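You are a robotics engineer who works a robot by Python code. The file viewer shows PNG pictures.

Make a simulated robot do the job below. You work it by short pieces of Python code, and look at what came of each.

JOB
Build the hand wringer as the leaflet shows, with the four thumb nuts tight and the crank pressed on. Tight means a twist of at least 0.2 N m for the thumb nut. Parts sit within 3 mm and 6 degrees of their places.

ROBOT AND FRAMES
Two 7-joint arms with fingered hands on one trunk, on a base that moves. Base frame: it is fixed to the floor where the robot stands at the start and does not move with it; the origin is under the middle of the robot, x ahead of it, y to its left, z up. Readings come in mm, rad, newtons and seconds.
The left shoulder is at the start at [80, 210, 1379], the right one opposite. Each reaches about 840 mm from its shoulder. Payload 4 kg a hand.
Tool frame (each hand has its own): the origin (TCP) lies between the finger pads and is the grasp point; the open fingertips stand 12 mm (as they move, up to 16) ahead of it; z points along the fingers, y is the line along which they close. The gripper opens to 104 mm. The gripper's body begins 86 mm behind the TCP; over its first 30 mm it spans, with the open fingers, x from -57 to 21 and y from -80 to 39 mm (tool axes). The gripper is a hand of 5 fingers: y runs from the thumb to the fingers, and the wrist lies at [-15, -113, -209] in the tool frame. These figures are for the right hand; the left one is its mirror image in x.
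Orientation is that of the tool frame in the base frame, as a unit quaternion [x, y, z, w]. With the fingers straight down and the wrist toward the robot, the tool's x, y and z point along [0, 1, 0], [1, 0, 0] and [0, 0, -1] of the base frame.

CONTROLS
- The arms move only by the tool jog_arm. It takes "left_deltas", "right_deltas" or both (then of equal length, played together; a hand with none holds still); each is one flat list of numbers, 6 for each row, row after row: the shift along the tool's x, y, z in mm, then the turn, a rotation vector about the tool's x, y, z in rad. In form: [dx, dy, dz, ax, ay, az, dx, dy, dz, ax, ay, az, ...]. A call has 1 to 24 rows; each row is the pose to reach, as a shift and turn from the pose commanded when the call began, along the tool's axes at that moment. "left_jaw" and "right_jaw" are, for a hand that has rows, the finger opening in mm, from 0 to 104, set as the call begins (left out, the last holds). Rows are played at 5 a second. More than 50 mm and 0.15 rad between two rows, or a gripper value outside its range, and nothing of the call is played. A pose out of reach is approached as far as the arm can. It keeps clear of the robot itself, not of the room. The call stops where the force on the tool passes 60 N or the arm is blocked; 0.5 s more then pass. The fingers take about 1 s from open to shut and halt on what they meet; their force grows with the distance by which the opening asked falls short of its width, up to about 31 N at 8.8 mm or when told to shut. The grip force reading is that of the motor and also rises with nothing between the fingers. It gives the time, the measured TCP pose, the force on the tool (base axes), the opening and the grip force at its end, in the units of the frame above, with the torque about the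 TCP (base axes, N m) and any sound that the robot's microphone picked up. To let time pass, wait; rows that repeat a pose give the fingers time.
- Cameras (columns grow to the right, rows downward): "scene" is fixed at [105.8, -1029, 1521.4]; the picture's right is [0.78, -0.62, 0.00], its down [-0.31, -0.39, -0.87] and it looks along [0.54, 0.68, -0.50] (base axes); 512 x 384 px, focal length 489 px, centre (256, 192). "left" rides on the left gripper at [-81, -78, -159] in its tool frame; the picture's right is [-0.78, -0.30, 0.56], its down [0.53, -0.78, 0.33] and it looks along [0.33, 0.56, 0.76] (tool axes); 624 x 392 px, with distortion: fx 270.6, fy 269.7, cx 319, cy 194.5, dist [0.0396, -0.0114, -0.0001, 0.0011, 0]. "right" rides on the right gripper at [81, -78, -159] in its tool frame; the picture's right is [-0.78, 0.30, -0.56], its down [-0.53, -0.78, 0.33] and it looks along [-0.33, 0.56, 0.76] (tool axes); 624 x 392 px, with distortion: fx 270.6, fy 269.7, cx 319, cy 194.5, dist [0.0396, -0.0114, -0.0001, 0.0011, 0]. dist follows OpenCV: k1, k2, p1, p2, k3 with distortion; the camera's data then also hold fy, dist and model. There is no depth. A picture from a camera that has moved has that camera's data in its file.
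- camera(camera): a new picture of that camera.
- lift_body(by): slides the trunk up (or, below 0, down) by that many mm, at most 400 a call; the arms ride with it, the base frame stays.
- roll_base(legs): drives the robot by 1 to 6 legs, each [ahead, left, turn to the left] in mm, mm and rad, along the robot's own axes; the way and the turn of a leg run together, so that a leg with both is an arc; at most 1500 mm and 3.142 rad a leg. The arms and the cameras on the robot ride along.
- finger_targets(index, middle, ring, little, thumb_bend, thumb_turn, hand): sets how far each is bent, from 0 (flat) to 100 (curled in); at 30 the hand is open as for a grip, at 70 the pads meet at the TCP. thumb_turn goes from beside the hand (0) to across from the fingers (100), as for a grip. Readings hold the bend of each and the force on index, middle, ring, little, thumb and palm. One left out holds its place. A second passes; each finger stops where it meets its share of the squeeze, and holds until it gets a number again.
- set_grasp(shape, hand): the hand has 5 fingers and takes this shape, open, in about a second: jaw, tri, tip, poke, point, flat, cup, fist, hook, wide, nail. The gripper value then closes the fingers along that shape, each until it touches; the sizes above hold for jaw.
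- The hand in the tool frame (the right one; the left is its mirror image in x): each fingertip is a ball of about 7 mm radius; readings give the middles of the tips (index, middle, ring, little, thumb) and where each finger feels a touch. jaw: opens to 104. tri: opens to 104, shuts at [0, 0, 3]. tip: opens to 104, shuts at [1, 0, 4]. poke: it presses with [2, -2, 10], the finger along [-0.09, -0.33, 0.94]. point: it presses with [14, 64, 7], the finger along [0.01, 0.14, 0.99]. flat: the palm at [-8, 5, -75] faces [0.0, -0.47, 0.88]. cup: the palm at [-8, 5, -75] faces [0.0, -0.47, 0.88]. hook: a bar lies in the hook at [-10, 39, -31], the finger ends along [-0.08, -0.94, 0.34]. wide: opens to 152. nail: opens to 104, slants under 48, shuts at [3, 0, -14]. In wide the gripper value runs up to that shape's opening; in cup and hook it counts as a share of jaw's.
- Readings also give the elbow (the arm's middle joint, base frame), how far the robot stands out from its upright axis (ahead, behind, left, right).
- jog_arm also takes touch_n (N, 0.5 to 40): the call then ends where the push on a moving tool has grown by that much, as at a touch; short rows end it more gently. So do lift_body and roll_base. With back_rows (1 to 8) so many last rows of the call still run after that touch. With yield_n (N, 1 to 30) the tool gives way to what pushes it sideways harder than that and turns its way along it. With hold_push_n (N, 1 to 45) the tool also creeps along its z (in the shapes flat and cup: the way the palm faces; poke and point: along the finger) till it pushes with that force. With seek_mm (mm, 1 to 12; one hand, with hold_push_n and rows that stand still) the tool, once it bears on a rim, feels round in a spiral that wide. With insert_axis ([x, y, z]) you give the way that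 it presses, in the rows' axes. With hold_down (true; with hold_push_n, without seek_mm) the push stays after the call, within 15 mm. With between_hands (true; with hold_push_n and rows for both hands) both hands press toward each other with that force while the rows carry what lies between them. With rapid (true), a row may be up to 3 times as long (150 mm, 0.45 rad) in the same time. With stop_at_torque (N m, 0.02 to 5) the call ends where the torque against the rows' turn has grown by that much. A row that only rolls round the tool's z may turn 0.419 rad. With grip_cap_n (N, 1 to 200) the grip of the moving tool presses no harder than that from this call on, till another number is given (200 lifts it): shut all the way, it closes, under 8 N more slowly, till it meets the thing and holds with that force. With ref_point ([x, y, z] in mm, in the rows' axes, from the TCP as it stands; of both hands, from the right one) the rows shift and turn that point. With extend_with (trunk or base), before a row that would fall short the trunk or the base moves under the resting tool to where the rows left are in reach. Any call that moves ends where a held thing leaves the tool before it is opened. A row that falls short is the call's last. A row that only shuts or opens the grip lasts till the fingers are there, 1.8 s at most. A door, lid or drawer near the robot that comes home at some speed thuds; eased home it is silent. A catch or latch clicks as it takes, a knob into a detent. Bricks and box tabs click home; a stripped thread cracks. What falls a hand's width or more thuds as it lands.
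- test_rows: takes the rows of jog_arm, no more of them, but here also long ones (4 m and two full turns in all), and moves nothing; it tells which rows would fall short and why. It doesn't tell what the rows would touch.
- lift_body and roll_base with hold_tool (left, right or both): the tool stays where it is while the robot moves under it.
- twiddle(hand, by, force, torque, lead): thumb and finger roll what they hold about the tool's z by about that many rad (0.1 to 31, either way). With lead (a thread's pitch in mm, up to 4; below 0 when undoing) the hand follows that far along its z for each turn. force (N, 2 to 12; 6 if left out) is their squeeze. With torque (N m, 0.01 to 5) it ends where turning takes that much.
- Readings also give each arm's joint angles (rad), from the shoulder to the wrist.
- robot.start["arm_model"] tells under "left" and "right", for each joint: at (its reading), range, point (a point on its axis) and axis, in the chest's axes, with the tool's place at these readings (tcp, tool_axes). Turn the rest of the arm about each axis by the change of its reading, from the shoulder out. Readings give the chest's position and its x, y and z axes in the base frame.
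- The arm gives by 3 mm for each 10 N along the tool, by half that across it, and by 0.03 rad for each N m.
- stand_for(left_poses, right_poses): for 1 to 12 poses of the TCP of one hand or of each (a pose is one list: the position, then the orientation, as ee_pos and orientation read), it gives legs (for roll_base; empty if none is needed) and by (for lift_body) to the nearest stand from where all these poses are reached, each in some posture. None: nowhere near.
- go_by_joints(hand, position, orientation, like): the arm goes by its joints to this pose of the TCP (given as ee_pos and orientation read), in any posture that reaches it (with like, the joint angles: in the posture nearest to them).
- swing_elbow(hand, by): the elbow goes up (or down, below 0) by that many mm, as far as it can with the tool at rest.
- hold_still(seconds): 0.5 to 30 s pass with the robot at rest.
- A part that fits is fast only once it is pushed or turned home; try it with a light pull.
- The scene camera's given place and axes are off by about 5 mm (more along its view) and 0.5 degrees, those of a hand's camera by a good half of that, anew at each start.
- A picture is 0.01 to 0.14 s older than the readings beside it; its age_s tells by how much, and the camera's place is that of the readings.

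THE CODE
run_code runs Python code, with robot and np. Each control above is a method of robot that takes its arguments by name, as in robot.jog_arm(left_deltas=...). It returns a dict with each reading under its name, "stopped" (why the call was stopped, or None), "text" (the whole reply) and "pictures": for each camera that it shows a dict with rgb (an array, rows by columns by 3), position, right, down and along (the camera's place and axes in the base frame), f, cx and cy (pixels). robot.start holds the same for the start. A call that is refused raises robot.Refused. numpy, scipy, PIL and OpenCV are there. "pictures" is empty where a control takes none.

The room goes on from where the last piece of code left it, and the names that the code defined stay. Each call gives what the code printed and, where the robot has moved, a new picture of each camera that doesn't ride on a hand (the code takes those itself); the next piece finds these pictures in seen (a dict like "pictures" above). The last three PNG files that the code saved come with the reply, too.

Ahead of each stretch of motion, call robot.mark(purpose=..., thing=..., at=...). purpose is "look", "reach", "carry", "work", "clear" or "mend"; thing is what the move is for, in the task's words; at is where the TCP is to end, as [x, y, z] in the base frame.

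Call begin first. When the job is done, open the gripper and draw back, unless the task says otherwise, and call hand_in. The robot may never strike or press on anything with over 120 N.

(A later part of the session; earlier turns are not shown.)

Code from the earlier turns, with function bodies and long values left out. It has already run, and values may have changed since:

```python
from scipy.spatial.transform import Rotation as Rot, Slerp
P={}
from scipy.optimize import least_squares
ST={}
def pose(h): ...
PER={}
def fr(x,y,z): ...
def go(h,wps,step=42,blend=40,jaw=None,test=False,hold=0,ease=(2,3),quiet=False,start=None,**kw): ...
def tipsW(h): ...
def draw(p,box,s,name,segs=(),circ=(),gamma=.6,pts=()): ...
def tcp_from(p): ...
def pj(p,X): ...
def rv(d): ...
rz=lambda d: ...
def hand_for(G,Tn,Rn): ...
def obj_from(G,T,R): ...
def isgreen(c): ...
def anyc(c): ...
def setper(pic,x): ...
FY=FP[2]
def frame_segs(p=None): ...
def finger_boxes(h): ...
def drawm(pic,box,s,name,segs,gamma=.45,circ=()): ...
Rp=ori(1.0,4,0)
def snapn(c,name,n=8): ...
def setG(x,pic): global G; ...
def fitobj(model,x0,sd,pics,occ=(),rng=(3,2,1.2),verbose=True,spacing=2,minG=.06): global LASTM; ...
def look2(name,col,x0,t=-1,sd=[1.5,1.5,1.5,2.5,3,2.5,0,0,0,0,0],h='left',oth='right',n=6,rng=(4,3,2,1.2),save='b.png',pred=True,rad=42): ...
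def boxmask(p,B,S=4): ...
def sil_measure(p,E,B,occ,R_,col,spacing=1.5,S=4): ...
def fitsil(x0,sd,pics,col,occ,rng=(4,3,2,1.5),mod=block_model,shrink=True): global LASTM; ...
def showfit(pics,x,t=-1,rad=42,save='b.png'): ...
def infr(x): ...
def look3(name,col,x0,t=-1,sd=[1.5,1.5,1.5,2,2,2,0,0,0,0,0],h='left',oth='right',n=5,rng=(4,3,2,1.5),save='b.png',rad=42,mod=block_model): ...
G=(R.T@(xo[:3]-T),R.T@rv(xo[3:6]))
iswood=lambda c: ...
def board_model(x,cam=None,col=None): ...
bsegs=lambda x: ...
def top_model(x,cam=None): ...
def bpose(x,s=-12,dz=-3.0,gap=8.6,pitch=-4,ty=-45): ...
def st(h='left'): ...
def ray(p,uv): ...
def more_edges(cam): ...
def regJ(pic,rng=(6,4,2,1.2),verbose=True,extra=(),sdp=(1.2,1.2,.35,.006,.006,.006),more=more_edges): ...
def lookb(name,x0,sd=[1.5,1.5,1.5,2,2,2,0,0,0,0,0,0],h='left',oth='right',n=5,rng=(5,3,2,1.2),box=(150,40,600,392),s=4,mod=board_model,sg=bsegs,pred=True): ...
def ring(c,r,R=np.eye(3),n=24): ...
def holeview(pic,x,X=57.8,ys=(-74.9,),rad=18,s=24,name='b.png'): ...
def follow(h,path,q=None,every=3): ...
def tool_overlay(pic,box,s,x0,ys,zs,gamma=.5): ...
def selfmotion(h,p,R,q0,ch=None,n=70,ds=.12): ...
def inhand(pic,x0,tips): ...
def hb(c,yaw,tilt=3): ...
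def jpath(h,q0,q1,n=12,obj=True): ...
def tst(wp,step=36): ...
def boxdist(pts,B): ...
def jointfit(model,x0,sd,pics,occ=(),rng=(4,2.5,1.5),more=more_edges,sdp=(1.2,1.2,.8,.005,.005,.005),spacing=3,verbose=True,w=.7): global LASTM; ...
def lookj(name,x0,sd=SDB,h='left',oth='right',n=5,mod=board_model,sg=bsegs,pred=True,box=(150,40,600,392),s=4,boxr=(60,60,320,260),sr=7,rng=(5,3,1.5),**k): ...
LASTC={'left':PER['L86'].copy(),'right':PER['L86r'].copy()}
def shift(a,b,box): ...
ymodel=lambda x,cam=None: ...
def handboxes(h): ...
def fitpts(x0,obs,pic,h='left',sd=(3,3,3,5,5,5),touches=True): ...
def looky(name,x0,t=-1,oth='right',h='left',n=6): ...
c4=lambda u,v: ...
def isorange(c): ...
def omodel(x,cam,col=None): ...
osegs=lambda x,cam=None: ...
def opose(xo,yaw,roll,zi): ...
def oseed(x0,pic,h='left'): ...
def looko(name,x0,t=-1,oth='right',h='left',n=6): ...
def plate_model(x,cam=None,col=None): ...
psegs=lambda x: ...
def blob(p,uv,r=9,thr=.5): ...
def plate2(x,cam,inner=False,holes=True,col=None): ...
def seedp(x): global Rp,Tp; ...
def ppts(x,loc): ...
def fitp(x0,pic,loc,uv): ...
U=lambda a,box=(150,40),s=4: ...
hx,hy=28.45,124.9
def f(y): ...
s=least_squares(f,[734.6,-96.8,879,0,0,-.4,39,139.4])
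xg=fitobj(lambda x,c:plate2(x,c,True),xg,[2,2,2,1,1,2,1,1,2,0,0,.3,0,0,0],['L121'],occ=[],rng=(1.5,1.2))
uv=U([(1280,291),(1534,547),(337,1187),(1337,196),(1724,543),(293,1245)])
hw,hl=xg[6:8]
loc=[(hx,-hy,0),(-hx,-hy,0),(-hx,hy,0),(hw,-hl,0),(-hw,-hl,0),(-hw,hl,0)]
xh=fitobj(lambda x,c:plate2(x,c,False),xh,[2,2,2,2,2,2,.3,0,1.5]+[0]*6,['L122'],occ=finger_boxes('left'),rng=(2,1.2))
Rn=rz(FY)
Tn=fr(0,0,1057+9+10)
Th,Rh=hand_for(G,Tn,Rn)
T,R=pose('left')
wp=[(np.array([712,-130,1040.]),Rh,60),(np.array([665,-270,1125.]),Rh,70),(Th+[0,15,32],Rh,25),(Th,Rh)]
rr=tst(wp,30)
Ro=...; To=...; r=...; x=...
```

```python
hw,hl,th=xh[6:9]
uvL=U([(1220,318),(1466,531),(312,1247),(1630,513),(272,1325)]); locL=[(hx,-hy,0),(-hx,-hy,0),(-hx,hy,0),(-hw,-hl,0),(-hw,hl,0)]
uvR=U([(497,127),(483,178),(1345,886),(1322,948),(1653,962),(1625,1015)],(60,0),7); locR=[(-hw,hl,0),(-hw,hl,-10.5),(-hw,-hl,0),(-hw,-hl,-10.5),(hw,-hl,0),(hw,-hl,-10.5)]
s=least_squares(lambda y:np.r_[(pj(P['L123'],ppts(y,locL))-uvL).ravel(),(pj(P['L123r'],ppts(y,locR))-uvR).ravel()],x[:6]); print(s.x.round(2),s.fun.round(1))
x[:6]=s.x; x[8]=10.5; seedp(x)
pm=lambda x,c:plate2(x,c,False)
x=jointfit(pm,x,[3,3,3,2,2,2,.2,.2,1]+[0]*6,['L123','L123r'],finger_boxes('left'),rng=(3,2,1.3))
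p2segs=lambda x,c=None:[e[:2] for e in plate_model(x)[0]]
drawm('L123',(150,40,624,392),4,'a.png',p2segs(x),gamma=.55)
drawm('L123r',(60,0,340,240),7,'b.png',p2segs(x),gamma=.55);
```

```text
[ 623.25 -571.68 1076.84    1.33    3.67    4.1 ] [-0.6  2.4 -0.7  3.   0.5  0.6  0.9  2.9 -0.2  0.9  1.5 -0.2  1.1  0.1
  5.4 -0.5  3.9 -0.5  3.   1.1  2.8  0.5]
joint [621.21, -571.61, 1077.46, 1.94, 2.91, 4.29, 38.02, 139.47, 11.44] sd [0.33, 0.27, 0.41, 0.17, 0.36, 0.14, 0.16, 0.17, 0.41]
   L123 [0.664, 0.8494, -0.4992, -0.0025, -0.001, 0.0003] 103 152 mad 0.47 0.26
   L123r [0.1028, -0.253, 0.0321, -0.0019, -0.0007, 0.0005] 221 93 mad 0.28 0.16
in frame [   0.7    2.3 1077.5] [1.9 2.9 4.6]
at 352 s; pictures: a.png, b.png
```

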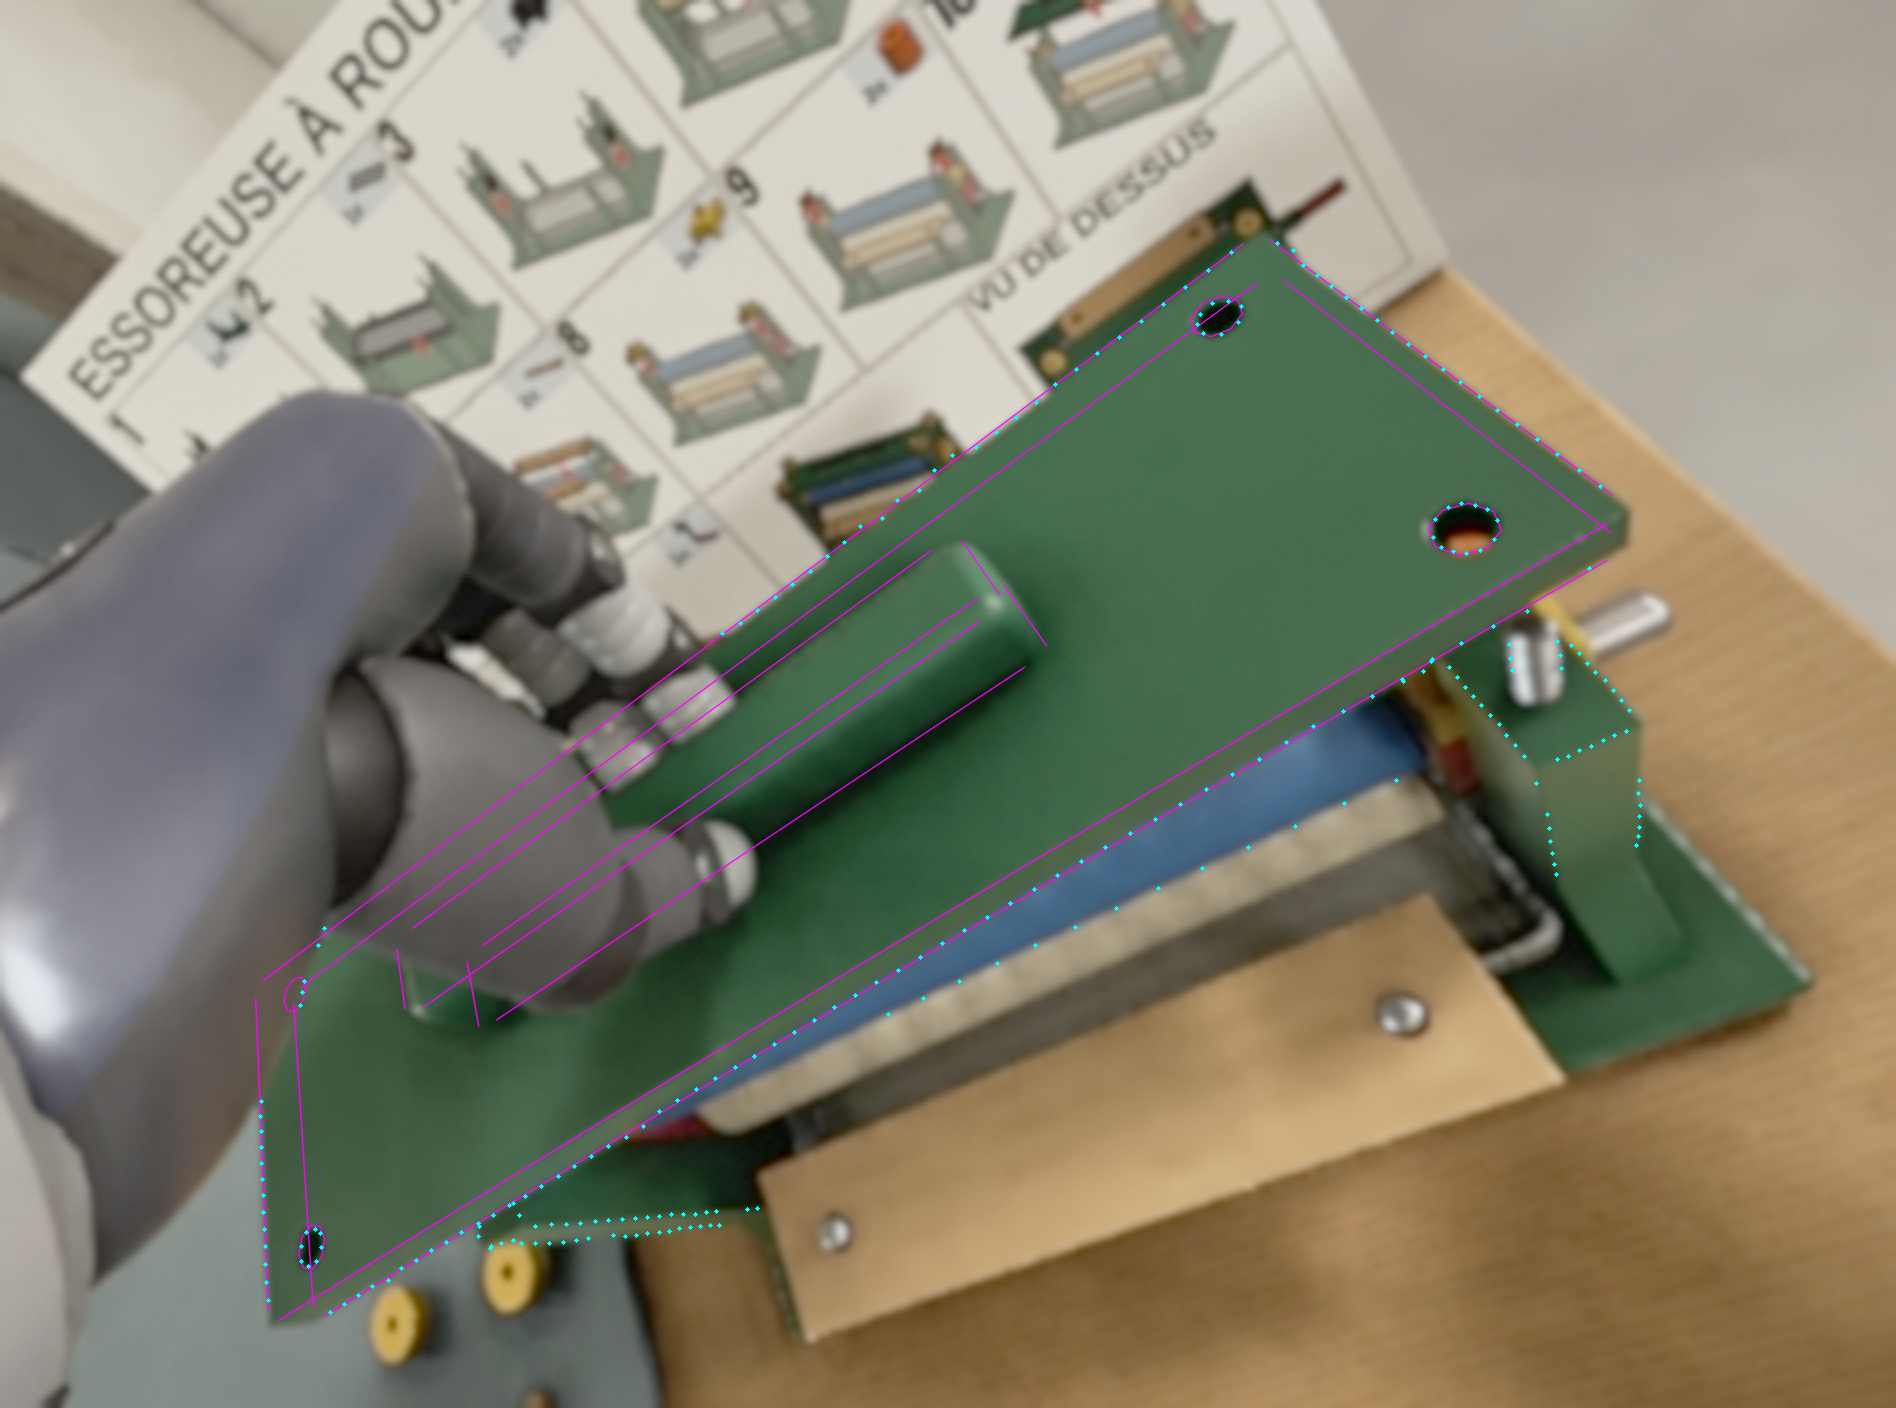

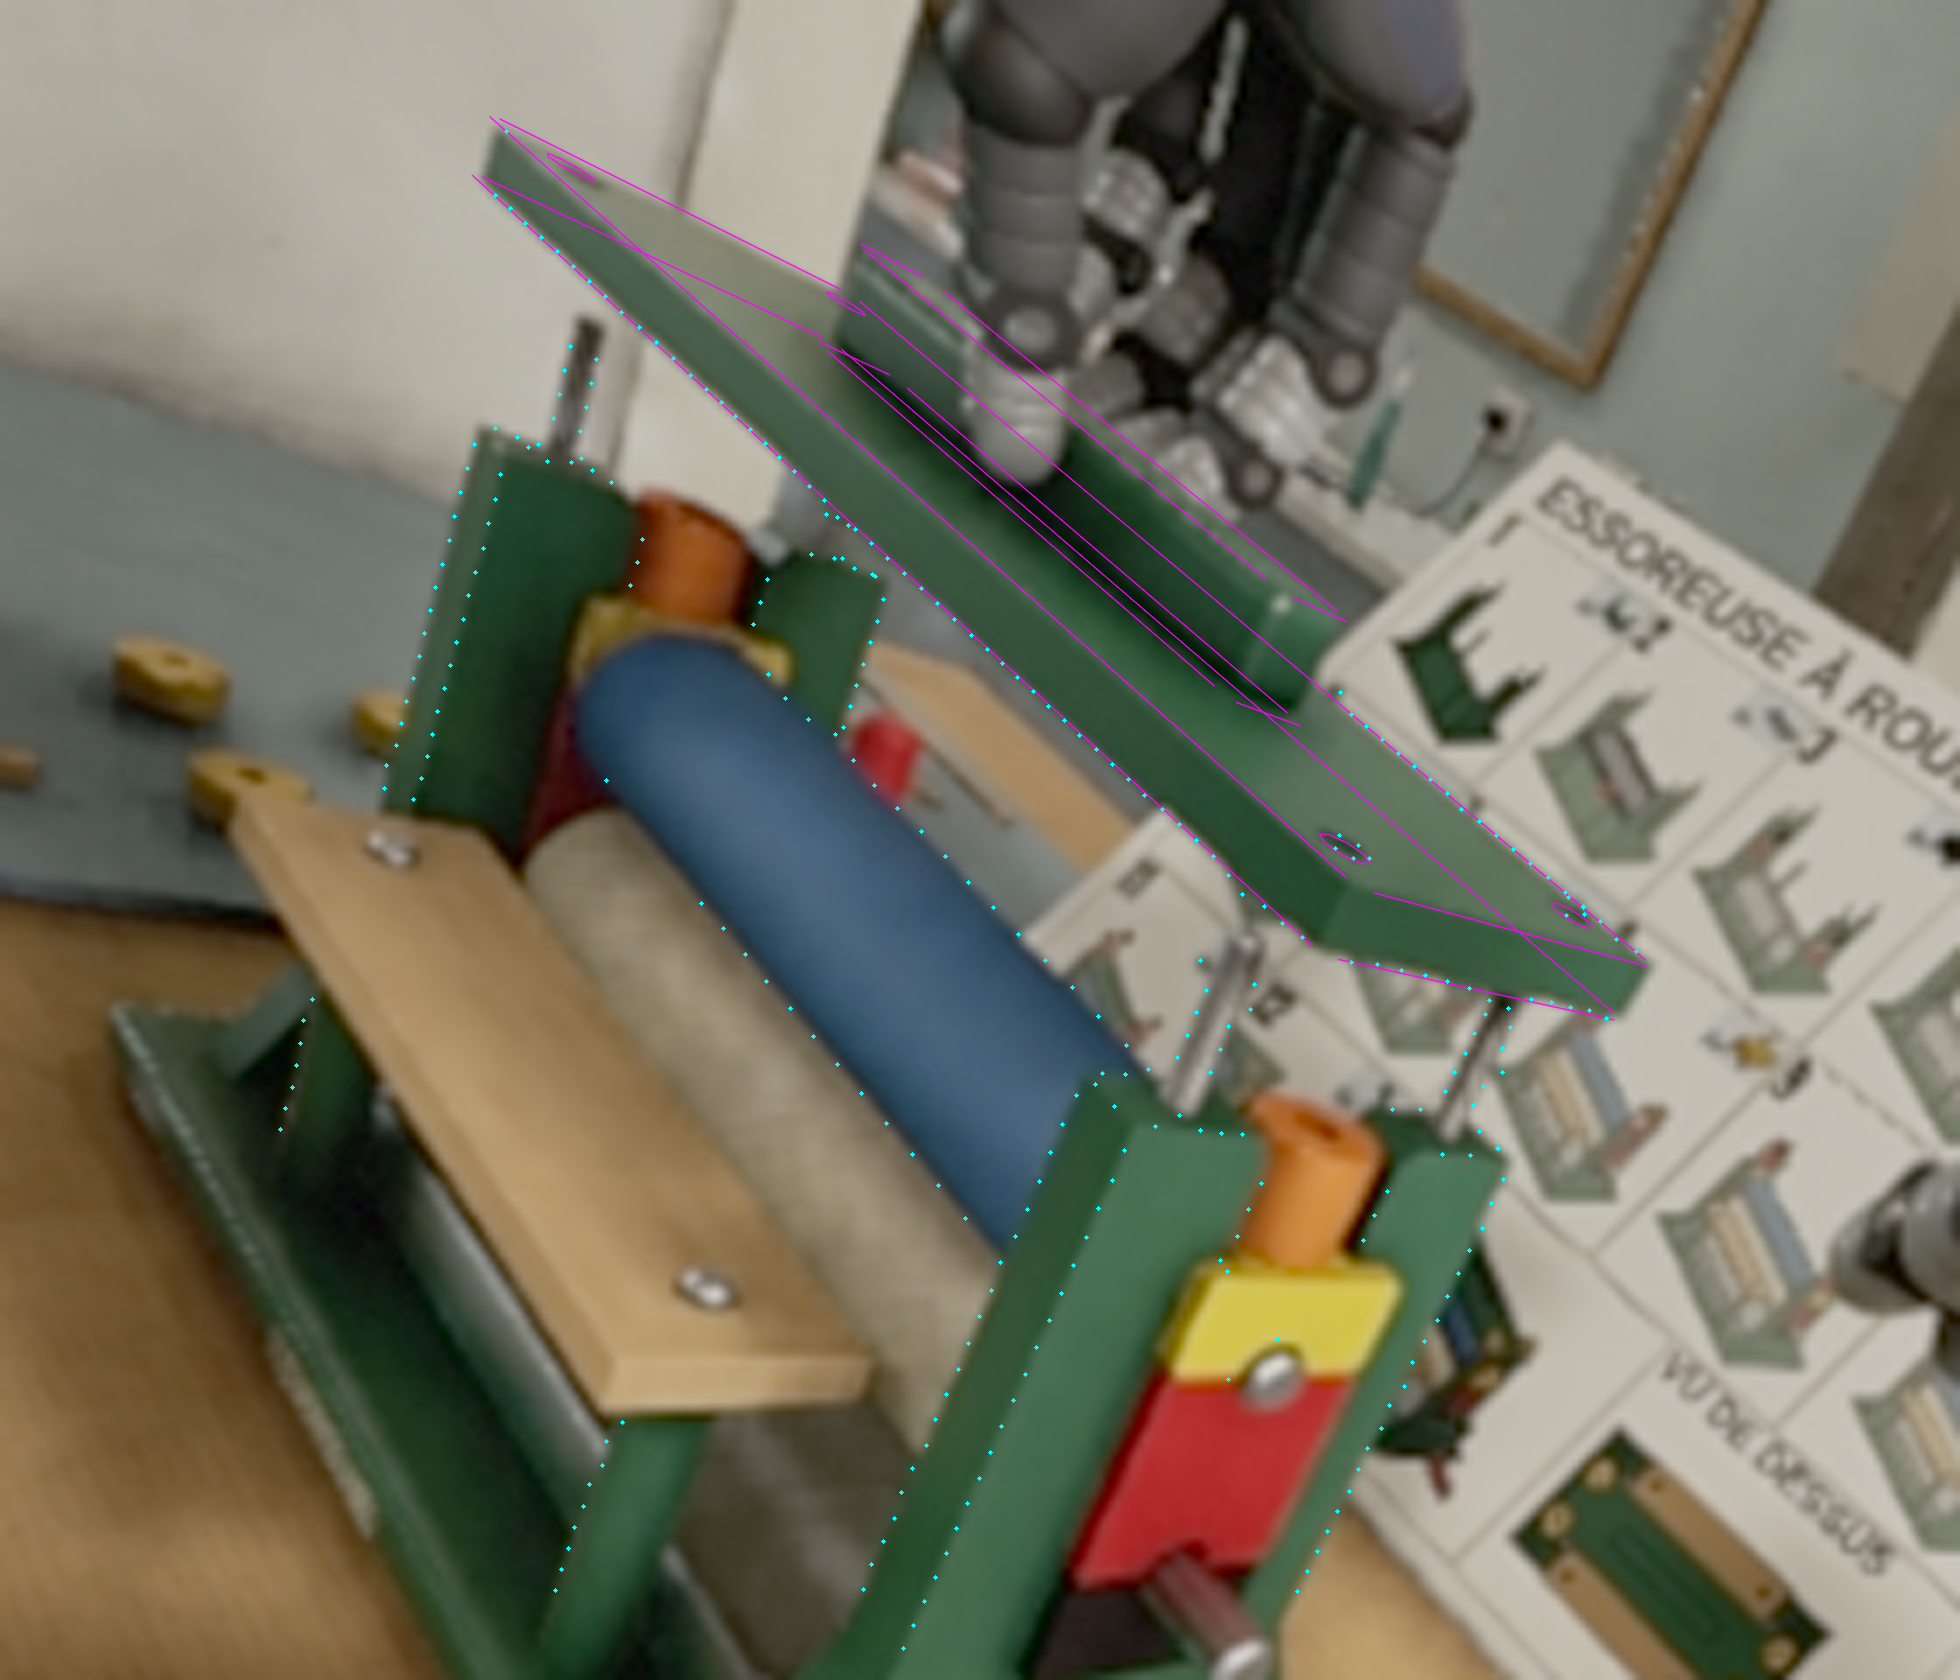

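```python
pm=lambda x,c:plate2(x,c,False,col=anyc)
for i in('L123','L123r'): LASTC[P[i]['cam']]=PER[i].copy()
setG(x,'L123')
SDP=[3,3,3,2,2,2]+[0]*9
x[6:9]=[38.1,139.5,11.2]
x=lookj('L124',x,sd=SDP,mod=pm,sg=p2segs,box=(150,40,624,392),boxr=(60,0,340,240),rng=(3,2,1.3),n=4)
print(ST['clock'],ST['left_finger forces'],ST['left_fingertips'])
```

```text
noise 6.18
pred in frame [   0.7    2.3 1077.5] [1.9 2.9 4.6]
joint [621.25, -571.56, 1077.27, 1.9, 2.91, 4.28] sd [0.29, 0.25, 0.37, 0.15, 0.31, 0.13]
   L124 [0.6271, 0.9643, -0.3828, -0.0028, -0.0014, 0.0007] 104 156 mad 0.5 0.25
   L124r [0.1016, -0.1072, 0.0007, -0.0024, -0.0007, 0.0005] 224 117 mad 0.26 0.23
in frame [   0.8    2.4 1077.3] [1.9 2.9 4.6]
352.3 [13.9, 7.1, 4.9, 0.0, 25.4, 0.0] [[-4.6, 13.5, 4.2], [11.3, 11.7, 3.2], [27.9, 11.3, 1.5], [41.7, 10.3, -12.1], [2.7, -14.6, 3.3]]
at 352 s; pictures: a.png, b.png
```

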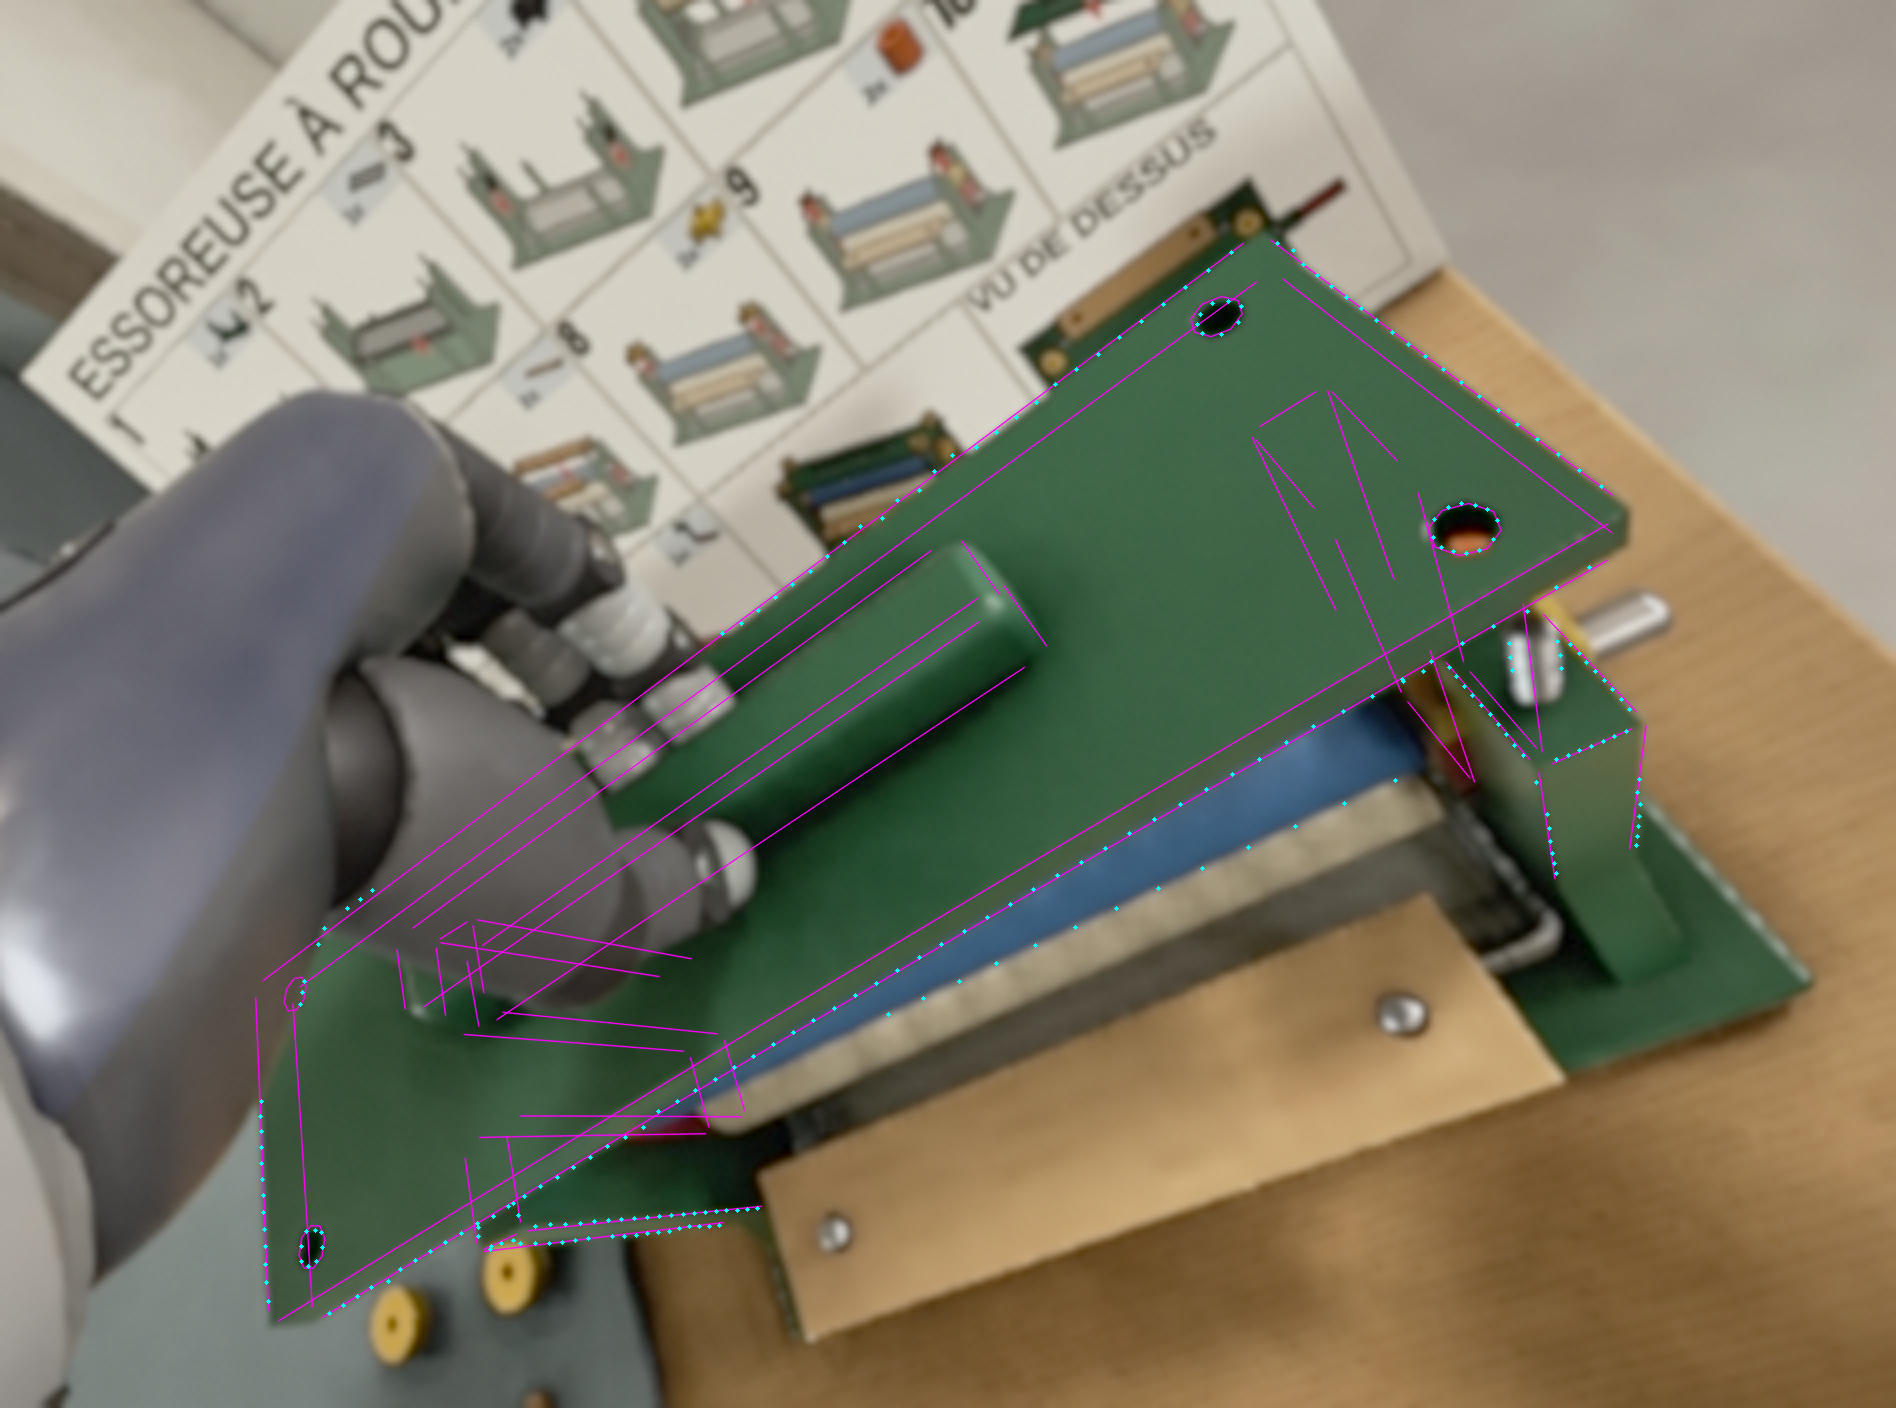

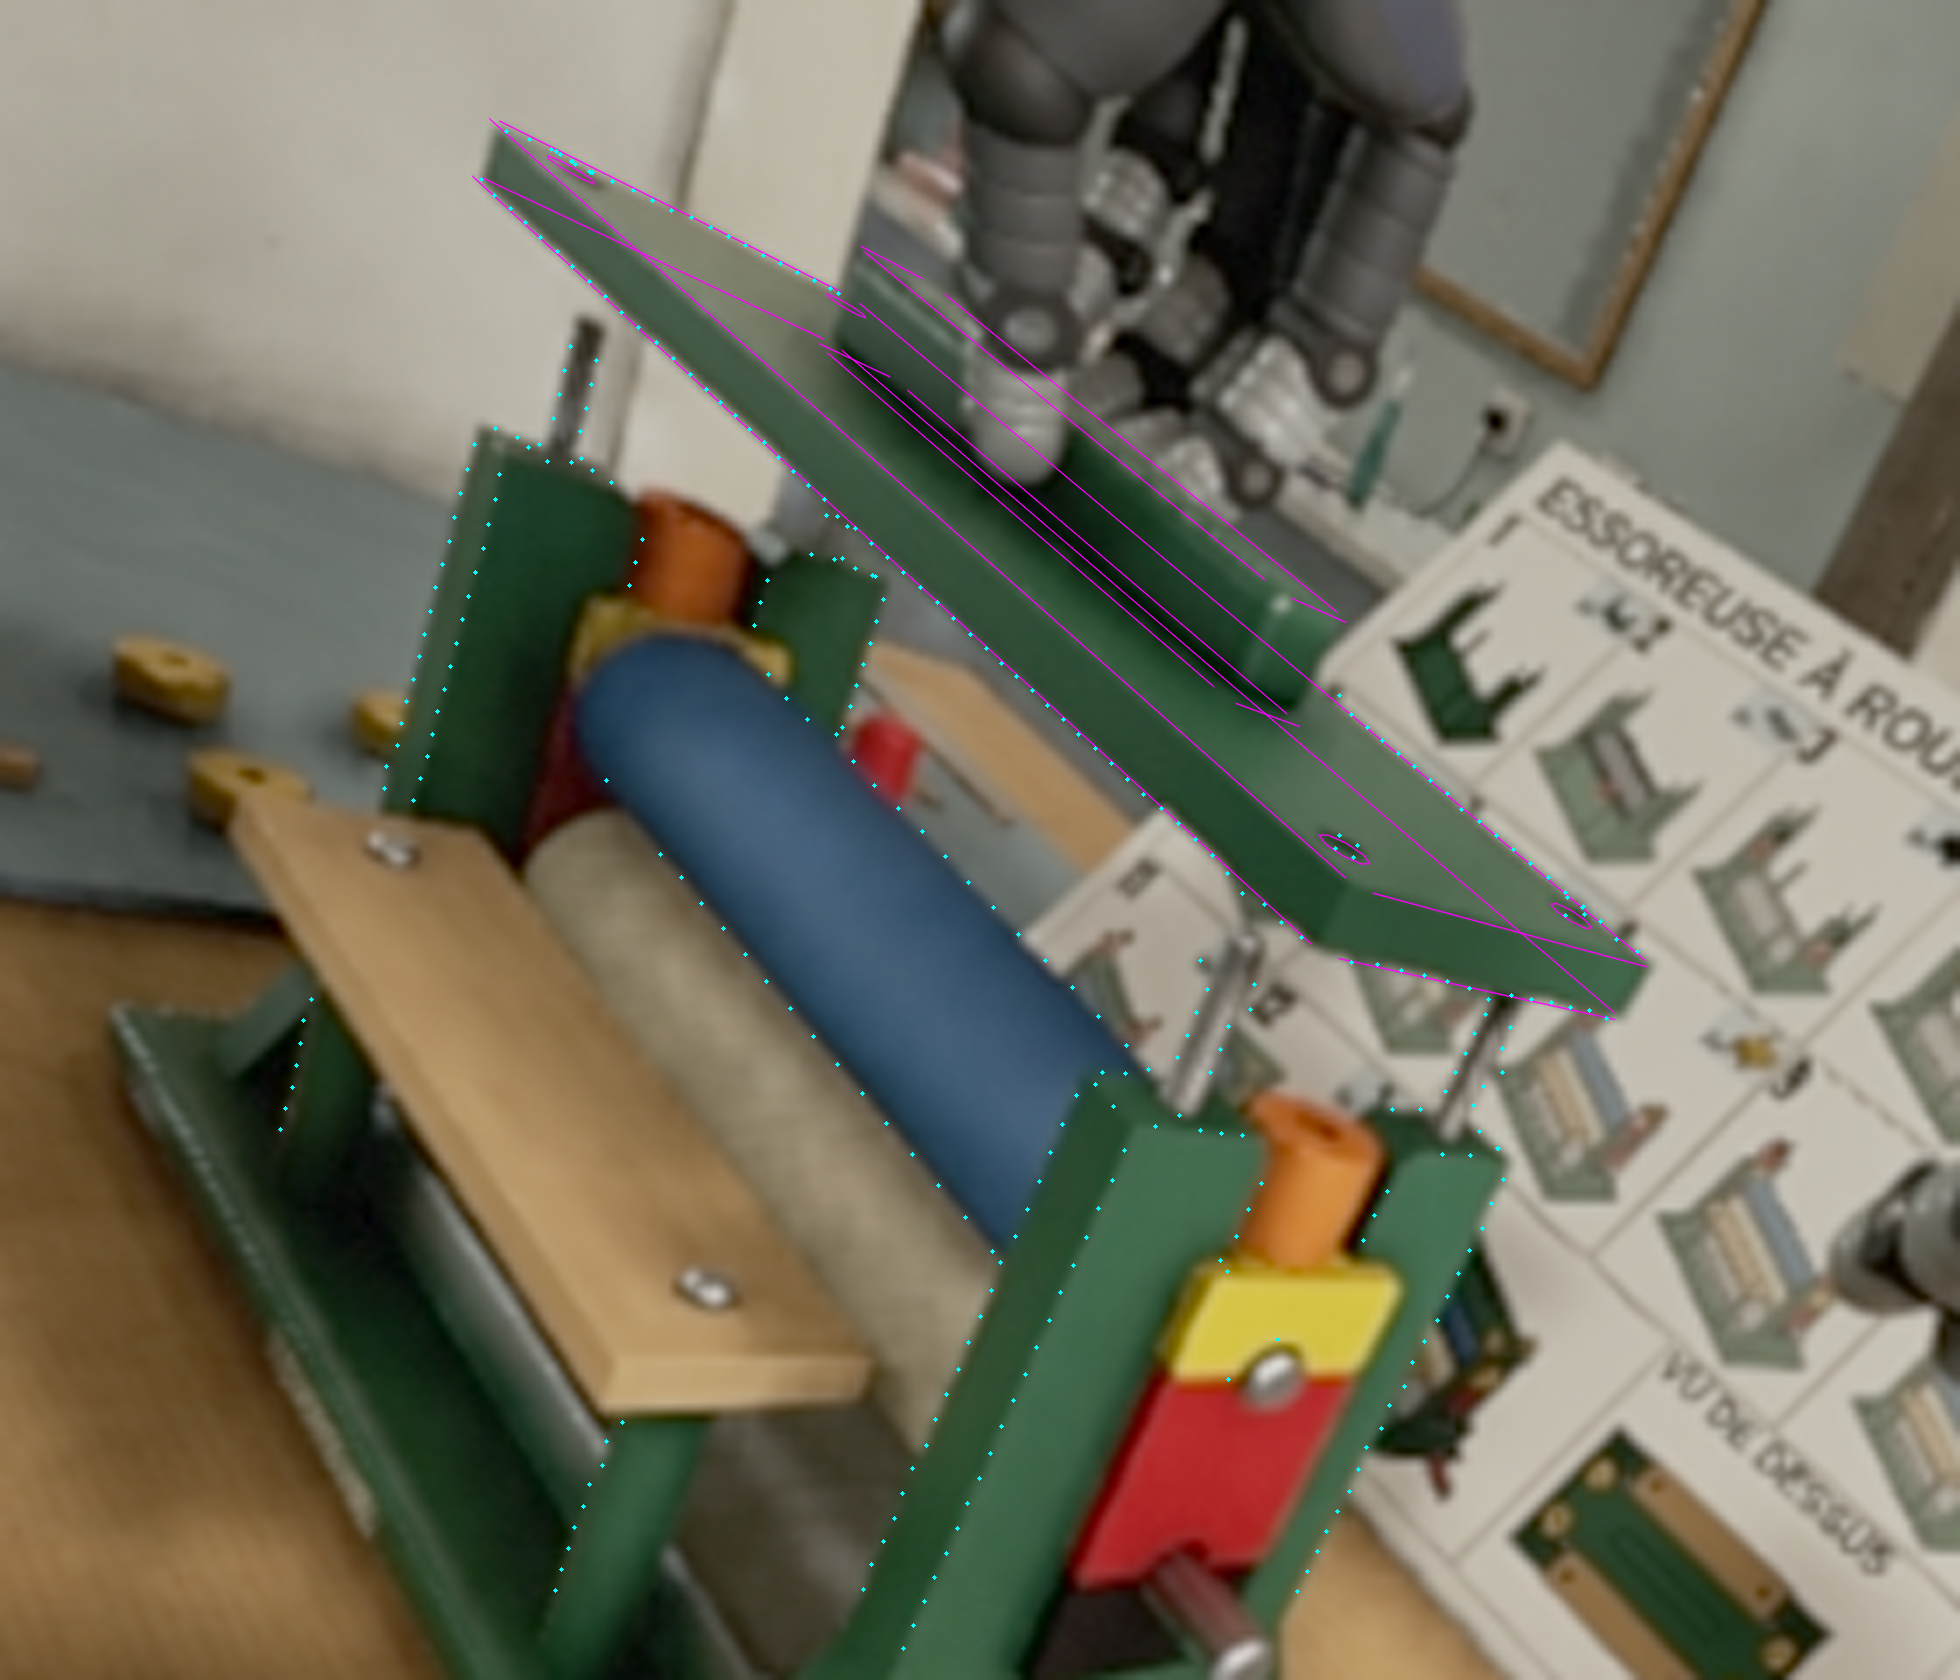

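```python
def pm(x,cam):
    E,B=plate2(x,cam,False,col=anyc); T=x[:3];R=rv(x[3:6]);hw,hl,th=x[6:9]; f=lambda *v:T+R@np.array(v,float); c=Rp.T@(cam-Tp)
    for s in(1,-1):
        for k in(1,-1):
            if (s*c[0]>hw)!=(k*c[1]>hl): E+=[(f(s*hw,k*hl,-2),f(s*hw,k*hl,-th+2),anyc)]*3
    if abs(c[2])<110:  # grazing view: drop the holes
        E=[e for e in E if np.linalg.norm(e[0]-e[1])>5]
    return E,B
seedp(x)
x=jointfit(pm,x,[3,3,3,2,2,2,.3,.3,.5]+[0]*6,['L124','L124r'],finger_boxes('left'),rng=(3,2,1.3),spacing=2)
def p3segs(x):
    hw,hl,th,hx,hy,hr=x[6:12]; S=[ppts(x,[(hw,hl,z),(-hw,hl,z),(-hw,-hl,z),(hw,-hl,z),(hw,hl,z)]) for z in(0,-th)]
    S+=[ppts(x,[(a*hw,b*hl,0),(a*hw,b*hl,-th)]) for a in(1,-1) for b in(1,-1)]
    S+=[ring(ppts(x,[(a*hx,b*hy,0)])[0],hr,rv(x[3:6])) for a in(1,-1) for b in(1,-1)]
    return S
studs=[[fr(a*28.45,b*124.9,1028.2),fr(a*28.45,b*124.9,1057)] for a in(1,-1) for b in(1,-1)]
drawm('L124r',(110,0,310,170),10,'b.png',p3segs(x)+studs,gamma=.55)
drawm('L124',(150,40,624,392),4,'a.png',p3segs(x)+studs,gamma=.55);
```

```text
joint [621.17, -571.57, 1077.3, 1.87, 2.81, 4.26, 37.91, 139.4, 11.25] sd [0.32, 0.28, 0.39, 0.16, 0.37, 0.12, 0.19, 0.21, 0.35]
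   L124 [0.6732, 0.7969, -0.1985, -0.0022, -0.0018, -0.0001] 104 189 mad 0.48 0.23
   L124r [0.2043, -0.0157, -0.1792, -0.003, -0.0007, 0.0011] 224 133 mad 0.29 0.22
in frame [   0.7    2.4 1077.3] [1.9 2.8 4.6]
at 352 s; pictures: b.png, a.png
```

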